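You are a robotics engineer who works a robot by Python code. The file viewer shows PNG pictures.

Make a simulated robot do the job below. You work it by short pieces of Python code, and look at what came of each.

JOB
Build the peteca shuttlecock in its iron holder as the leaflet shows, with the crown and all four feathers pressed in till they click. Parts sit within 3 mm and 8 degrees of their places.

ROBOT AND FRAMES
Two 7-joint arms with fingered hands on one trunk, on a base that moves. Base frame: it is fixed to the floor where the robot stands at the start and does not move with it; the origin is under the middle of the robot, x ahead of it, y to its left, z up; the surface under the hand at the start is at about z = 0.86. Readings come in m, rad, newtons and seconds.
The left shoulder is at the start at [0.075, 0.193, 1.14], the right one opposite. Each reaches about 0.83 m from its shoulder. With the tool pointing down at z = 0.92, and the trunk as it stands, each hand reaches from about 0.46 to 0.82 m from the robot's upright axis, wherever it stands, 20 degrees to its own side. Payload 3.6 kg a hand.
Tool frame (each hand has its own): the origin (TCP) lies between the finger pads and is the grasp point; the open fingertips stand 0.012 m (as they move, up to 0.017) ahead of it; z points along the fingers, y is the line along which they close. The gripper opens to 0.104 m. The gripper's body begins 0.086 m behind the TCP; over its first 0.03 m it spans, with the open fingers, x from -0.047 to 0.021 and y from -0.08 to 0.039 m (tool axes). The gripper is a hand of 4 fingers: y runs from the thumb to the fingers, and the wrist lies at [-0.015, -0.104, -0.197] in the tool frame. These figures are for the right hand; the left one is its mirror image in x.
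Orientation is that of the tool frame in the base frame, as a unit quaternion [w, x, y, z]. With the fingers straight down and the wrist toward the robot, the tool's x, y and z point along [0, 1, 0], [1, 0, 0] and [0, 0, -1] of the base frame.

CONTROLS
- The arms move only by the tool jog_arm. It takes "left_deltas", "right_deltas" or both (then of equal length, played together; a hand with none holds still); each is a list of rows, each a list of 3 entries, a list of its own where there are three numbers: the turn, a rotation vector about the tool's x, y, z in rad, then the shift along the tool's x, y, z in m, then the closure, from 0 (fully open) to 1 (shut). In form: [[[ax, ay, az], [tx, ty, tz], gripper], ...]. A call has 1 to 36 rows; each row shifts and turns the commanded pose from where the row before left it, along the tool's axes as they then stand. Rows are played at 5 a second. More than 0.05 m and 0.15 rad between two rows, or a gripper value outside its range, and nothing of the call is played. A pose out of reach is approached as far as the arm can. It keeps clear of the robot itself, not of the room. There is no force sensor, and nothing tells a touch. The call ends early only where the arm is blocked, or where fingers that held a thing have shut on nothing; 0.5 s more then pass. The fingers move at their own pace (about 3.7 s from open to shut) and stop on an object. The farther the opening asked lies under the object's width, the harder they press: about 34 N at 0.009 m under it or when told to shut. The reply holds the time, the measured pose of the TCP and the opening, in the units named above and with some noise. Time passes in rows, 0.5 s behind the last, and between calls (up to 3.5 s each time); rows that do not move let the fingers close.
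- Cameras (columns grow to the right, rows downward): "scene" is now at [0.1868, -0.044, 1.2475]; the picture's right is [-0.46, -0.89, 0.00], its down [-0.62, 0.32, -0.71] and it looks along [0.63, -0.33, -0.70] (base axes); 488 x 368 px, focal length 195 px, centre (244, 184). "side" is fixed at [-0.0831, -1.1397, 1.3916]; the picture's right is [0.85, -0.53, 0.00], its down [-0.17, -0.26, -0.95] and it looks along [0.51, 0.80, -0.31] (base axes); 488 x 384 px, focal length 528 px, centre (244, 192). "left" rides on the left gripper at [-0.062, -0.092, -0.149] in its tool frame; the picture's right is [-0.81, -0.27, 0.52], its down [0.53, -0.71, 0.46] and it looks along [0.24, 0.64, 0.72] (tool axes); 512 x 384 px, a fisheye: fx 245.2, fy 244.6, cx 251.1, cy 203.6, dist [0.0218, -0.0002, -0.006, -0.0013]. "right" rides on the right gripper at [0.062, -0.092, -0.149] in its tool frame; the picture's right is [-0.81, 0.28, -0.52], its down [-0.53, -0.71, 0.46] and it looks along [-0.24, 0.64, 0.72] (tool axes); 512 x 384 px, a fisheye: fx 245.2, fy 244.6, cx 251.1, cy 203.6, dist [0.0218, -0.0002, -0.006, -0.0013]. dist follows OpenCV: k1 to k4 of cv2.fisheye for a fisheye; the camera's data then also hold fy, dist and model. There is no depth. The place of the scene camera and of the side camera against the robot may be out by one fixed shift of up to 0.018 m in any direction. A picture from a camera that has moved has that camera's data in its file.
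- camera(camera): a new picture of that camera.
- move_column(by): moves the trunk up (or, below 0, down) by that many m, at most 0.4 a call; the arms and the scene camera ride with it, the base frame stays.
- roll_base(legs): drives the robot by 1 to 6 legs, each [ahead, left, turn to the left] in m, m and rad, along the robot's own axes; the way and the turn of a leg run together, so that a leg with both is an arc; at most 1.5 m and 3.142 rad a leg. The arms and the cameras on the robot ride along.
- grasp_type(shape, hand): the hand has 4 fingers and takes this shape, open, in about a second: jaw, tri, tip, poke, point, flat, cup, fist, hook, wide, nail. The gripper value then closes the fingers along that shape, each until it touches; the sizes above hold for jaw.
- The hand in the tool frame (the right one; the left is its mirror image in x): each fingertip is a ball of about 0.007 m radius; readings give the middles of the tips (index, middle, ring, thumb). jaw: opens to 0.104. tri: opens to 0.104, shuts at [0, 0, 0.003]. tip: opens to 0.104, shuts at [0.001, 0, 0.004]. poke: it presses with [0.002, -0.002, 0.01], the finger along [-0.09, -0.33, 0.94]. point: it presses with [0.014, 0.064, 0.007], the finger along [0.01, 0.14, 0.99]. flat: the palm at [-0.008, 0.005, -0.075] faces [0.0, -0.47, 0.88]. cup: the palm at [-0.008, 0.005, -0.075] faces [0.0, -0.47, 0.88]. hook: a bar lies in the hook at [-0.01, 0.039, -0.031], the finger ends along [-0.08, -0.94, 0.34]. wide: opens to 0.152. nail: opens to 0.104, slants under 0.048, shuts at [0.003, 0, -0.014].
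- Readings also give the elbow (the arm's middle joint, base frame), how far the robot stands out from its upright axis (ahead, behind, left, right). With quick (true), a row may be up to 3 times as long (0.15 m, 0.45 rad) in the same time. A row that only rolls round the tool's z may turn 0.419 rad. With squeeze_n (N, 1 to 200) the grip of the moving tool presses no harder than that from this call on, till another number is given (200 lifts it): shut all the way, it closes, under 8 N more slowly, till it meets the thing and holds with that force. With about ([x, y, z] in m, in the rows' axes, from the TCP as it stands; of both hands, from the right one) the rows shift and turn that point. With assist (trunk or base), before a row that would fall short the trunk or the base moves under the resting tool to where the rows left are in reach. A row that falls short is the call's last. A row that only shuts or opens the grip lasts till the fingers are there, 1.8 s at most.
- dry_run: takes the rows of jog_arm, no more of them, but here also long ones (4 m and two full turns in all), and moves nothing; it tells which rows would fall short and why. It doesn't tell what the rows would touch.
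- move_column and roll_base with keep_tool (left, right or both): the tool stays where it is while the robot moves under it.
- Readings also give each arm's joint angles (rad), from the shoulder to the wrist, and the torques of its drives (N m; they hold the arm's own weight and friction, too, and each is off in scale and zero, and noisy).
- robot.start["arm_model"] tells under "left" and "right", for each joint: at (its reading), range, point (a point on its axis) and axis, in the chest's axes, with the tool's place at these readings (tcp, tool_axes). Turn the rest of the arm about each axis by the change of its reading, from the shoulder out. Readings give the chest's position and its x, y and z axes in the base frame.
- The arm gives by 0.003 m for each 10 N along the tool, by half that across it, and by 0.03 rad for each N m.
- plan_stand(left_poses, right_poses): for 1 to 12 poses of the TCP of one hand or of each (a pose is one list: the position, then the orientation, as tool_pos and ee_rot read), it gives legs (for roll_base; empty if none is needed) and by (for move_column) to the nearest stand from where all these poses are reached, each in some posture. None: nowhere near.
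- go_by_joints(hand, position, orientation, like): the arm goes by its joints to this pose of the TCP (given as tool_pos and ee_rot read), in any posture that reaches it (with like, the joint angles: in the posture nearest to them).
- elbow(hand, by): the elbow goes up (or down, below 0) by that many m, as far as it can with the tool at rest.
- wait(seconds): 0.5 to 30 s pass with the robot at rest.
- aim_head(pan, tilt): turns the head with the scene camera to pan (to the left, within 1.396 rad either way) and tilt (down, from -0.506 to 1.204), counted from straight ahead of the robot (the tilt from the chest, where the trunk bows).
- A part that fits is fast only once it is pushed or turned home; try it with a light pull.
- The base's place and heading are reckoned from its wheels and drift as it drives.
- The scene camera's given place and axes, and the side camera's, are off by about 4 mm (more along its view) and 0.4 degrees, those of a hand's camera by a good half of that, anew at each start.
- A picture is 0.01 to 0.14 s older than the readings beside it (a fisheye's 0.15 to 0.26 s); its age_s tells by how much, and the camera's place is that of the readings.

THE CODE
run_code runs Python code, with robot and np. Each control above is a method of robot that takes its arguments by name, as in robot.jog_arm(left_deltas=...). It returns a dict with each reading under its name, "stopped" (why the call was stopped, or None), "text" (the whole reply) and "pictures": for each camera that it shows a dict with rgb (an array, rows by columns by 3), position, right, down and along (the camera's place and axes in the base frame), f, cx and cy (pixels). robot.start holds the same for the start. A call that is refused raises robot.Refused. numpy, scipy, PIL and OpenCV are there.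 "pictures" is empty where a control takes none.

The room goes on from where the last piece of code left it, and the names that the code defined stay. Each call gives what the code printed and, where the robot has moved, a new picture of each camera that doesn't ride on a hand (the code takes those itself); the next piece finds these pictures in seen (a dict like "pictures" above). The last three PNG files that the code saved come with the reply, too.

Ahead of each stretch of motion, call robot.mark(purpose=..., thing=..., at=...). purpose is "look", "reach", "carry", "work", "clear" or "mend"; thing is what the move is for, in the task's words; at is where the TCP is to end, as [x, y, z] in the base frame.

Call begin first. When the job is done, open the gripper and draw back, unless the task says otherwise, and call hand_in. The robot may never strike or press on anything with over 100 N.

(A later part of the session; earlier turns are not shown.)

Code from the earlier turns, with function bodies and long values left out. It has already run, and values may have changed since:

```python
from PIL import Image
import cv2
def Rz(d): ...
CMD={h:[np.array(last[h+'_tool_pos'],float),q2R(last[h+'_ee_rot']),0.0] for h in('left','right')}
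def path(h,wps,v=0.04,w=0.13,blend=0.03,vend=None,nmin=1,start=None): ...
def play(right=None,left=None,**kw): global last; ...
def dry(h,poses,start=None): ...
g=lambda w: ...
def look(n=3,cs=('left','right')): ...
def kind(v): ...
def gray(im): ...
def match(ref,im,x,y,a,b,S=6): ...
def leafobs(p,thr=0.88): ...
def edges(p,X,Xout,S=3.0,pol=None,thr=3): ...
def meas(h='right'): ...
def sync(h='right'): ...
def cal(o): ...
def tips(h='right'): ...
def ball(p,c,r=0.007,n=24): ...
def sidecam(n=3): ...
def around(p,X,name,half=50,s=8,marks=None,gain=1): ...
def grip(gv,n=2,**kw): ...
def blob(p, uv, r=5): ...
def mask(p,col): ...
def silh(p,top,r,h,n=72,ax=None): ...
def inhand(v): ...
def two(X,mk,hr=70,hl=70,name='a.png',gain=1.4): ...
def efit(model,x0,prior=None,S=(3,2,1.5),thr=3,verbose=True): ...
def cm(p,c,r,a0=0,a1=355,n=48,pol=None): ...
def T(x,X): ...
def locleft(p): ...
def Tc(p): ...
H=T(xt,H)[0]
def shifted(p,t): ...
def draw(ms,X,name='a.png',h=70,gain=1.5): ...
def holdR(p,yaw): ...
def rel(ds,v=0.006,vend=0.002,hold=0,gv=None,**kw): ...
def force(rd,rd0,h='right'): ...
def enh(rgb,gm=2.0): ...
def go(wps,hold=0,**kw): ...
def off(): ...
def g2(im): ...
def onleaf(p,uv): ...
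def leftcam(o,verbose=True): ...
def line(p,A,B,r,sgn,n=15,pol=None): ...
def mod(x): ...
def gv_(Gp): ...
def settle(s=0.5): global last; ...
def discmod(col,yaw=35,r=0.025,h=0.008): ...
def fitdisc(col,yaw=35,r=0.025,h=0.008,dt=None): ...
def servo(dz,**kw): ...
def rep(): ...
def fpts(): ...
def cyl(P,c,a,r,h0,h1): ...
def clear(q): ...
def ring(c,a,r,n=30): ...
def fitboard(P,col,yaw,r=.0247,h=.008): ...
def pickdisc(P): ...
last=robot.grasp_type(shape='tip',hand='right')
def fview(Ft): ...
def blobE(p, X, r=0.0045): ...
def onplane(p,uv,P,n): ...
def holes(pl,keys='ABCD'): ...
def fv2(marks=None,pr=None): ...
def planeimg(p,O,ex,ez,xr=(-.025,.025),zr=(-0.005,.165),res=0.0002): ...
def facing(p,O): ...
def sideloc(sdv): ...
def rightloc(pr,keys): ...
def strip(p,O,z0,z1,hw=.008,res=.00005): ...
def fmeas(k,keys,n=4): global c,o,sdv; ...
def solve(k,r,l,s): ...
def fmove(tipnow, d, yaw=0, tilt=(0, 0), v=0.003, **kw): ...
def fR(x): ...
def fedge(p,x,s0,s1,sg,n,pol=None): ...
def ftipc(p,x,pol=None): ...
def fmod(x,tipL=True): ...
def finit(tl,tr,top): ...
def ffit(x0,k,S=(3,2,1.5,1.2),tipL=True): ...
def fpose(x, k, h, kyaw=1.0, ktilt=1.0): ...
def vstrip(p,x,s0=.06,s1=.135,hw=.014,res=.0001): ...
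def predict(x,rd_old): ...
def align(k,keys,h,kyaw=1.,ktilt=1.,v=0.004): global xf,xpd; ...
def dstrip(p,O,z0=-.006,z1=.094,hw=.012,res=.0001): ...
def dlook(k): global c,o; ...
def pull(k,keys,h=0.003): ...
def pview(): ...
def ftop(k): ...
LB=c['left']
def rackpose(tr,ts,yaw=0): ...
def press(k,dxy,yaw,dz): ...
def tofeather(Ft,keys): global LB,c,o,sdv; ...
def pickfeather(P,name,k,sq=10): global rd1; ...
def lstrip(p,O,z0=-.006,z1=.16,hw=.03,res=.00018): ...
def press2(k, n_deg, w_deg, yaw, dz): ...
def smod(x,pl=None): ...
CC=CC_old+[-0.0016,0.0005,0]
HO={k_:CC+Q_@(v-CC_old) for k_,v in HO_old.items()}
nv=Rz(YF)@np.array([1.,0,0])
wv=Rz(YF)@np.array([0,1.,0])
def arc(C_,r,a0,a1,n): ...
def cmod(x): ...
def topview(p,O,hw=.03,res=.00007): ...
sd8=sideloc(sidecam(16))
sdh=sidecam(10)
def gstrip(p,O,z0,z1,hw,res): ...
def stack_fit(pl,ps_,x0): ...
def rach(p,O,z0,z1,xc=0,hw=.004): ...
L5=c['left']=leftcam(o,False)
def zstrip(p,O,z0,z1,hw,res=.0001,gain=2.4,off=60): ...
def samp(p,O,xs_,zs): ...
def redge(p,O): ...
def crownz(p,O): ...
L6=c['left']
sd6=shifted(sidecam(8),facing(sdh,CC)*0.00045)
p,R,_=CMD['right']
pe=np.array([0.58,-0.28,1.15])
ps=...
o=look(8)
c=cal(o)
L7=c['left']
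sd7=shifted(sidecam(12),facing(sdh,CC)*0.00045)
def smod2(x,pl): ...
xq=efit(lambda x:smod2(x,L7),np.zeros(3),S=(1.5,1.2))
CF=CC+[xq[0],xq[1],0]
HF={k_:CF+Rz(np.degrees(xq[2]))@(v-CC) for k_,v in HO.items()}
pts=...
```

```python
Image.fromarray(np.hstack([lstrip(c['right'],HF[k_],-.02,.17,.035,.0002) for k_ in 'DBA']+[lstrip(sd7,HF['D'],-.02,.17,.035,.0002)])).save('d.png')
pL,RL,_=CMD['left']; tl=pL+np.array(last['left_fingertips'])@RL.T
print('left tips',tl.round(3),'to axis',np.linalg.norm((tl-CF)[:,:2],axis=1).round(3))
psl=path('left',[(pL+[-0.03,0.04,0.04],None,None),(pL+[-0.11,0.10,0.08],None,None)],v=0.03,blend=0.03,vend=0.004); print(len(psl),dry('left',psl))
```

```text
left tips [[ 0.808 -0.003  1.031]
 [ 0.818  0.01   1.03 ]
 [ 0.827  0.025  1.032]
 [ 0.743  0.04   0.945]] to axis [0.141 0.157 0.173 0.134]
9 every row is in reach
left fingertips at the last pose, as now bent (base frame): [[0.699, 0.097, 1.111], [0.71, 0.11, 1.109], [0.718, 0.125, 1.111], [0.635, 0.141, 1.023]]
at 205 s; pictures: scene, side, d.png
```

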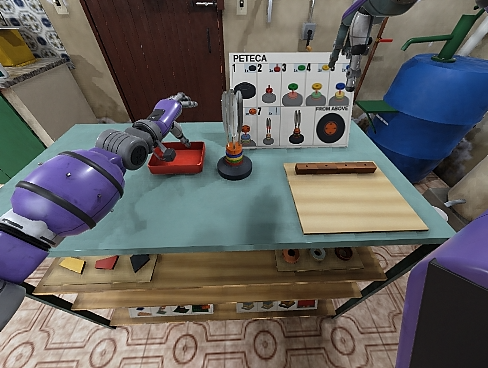

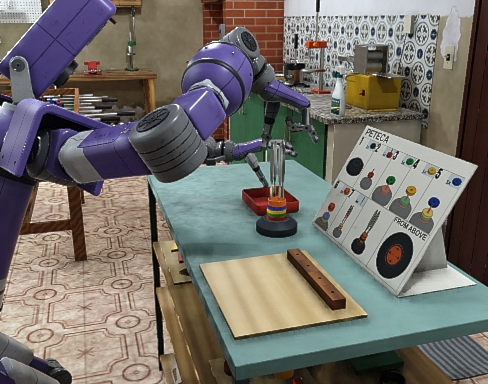

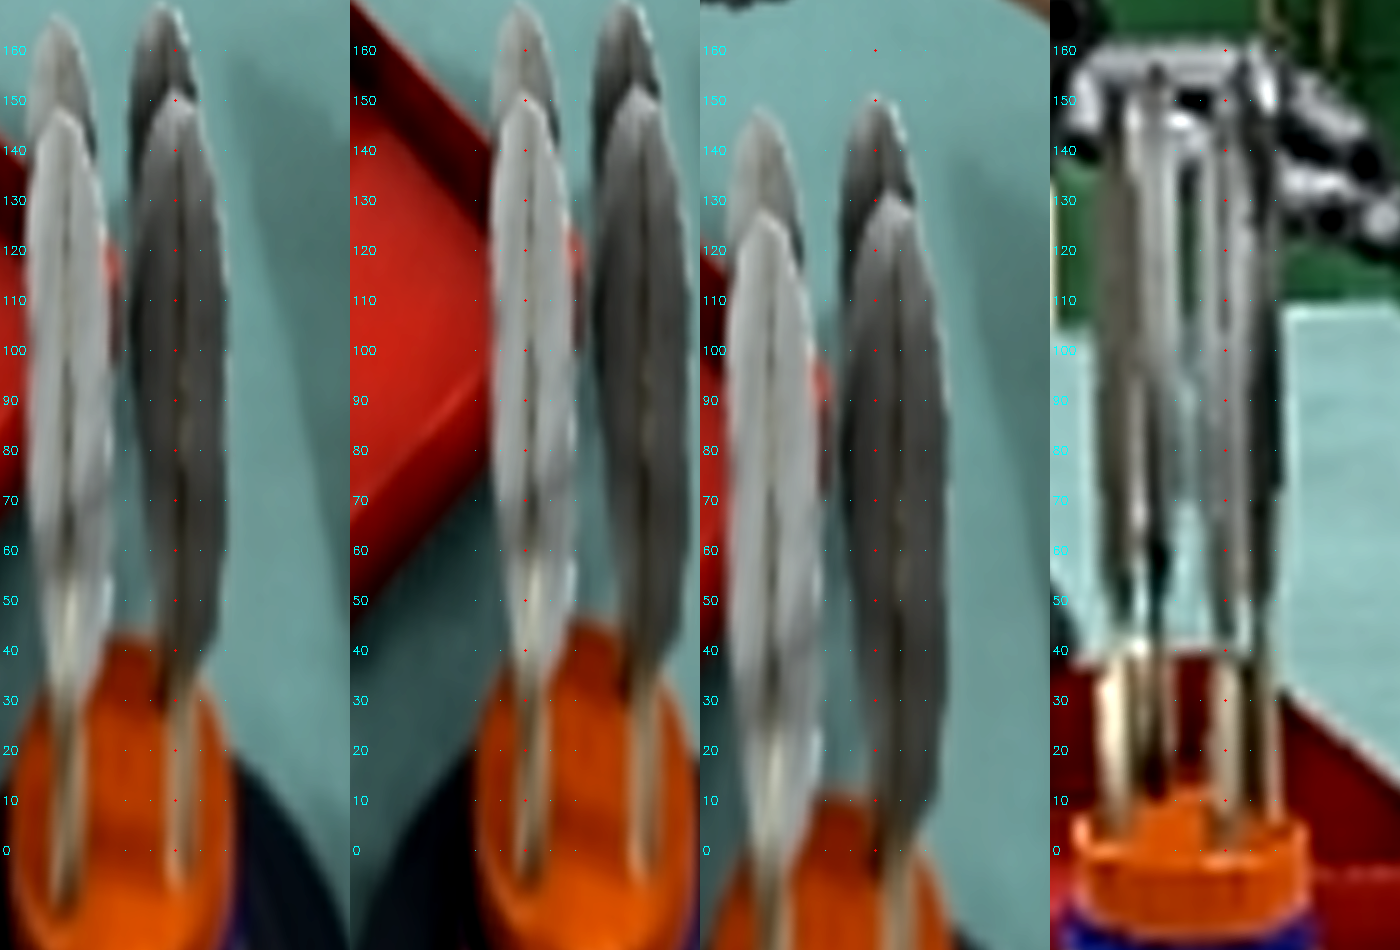

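```python
robot.mark(purpose='clear',thing='shuttlecock',at=psl[-1][0].tolist())
play(left=psl)
o=look(3); c=cal(o)
Image.fromarray(np.hstack([around(c['left'],CF+[0,0,.04],None,130,3,None,1.2),around(c['right'],CF+[0,0,.04],None,78,5,None,1.2)])).save('a.png')
```

```text
left t 207.4 stop None pos [0.667  0.1234 1.0683] err mm [ 0.8  1.2 -1.2] rot err deg [ 0.11  0.09 -0.07] w 0.1036
  tips [[-0.0058, 0.0577, 0.0029], [0.0113, 0.0587, 0.0035], [0.0276, 0.0601, 0.0001], [-0.0004, -0.0581, 0.0013]] 
  q [ 1.543  0.564 -0.892  1.803  0.756 -0.534  0.461] tau [13.    0.63  9.08  4.41 -0.1   0.7   0.11]
at 207 s; pictures: scene, side, a.png
```

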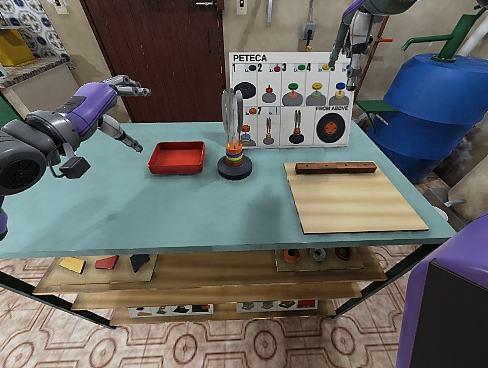

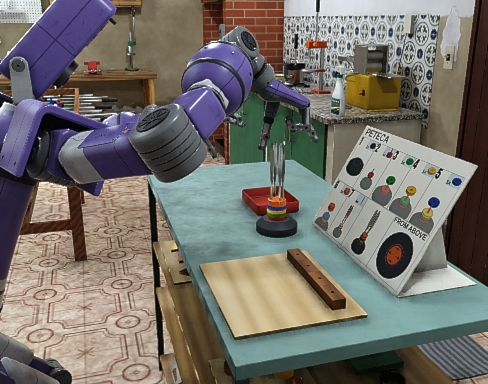

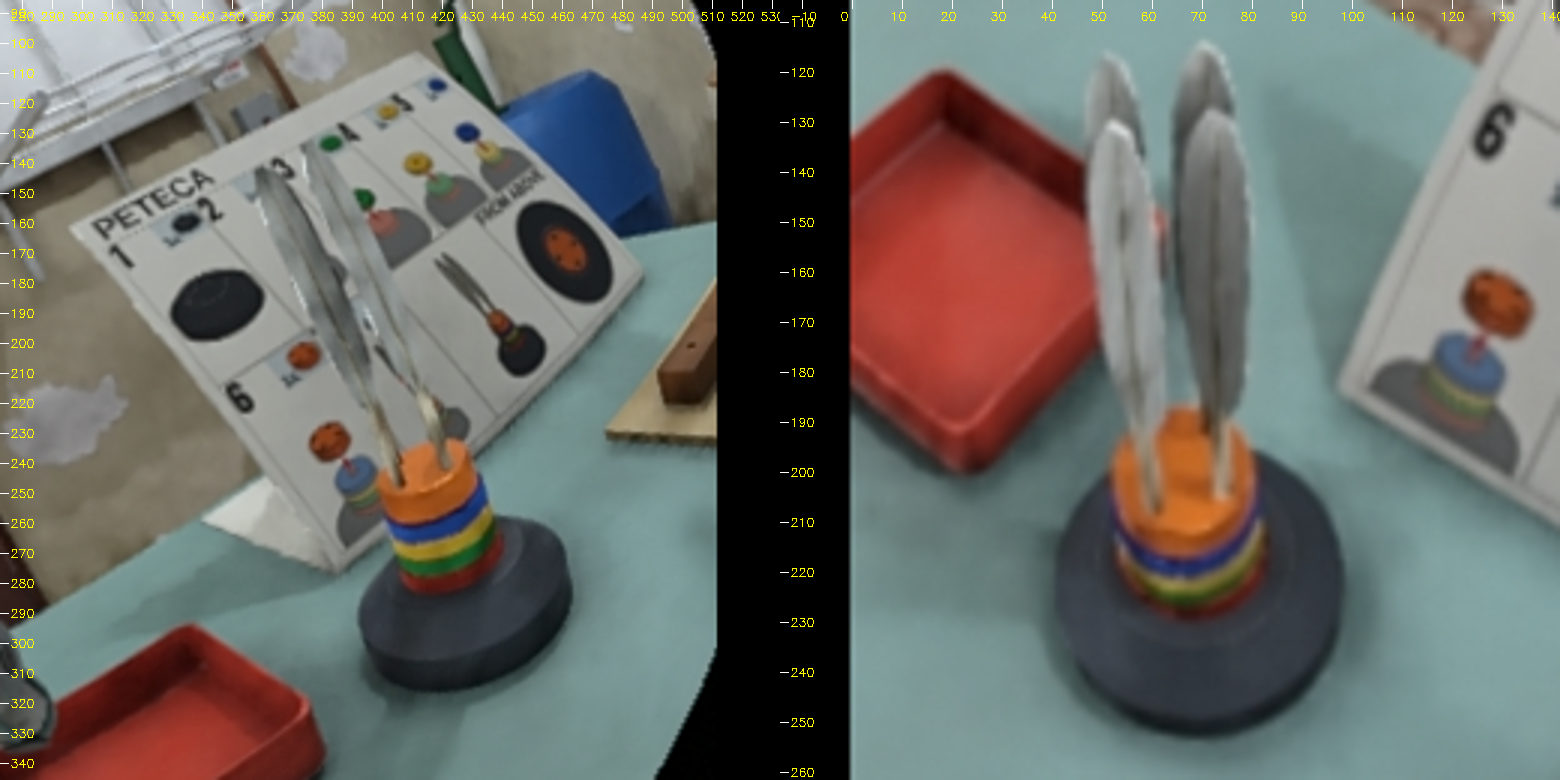

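Request:
hand_in()

```text
Handed in.
```

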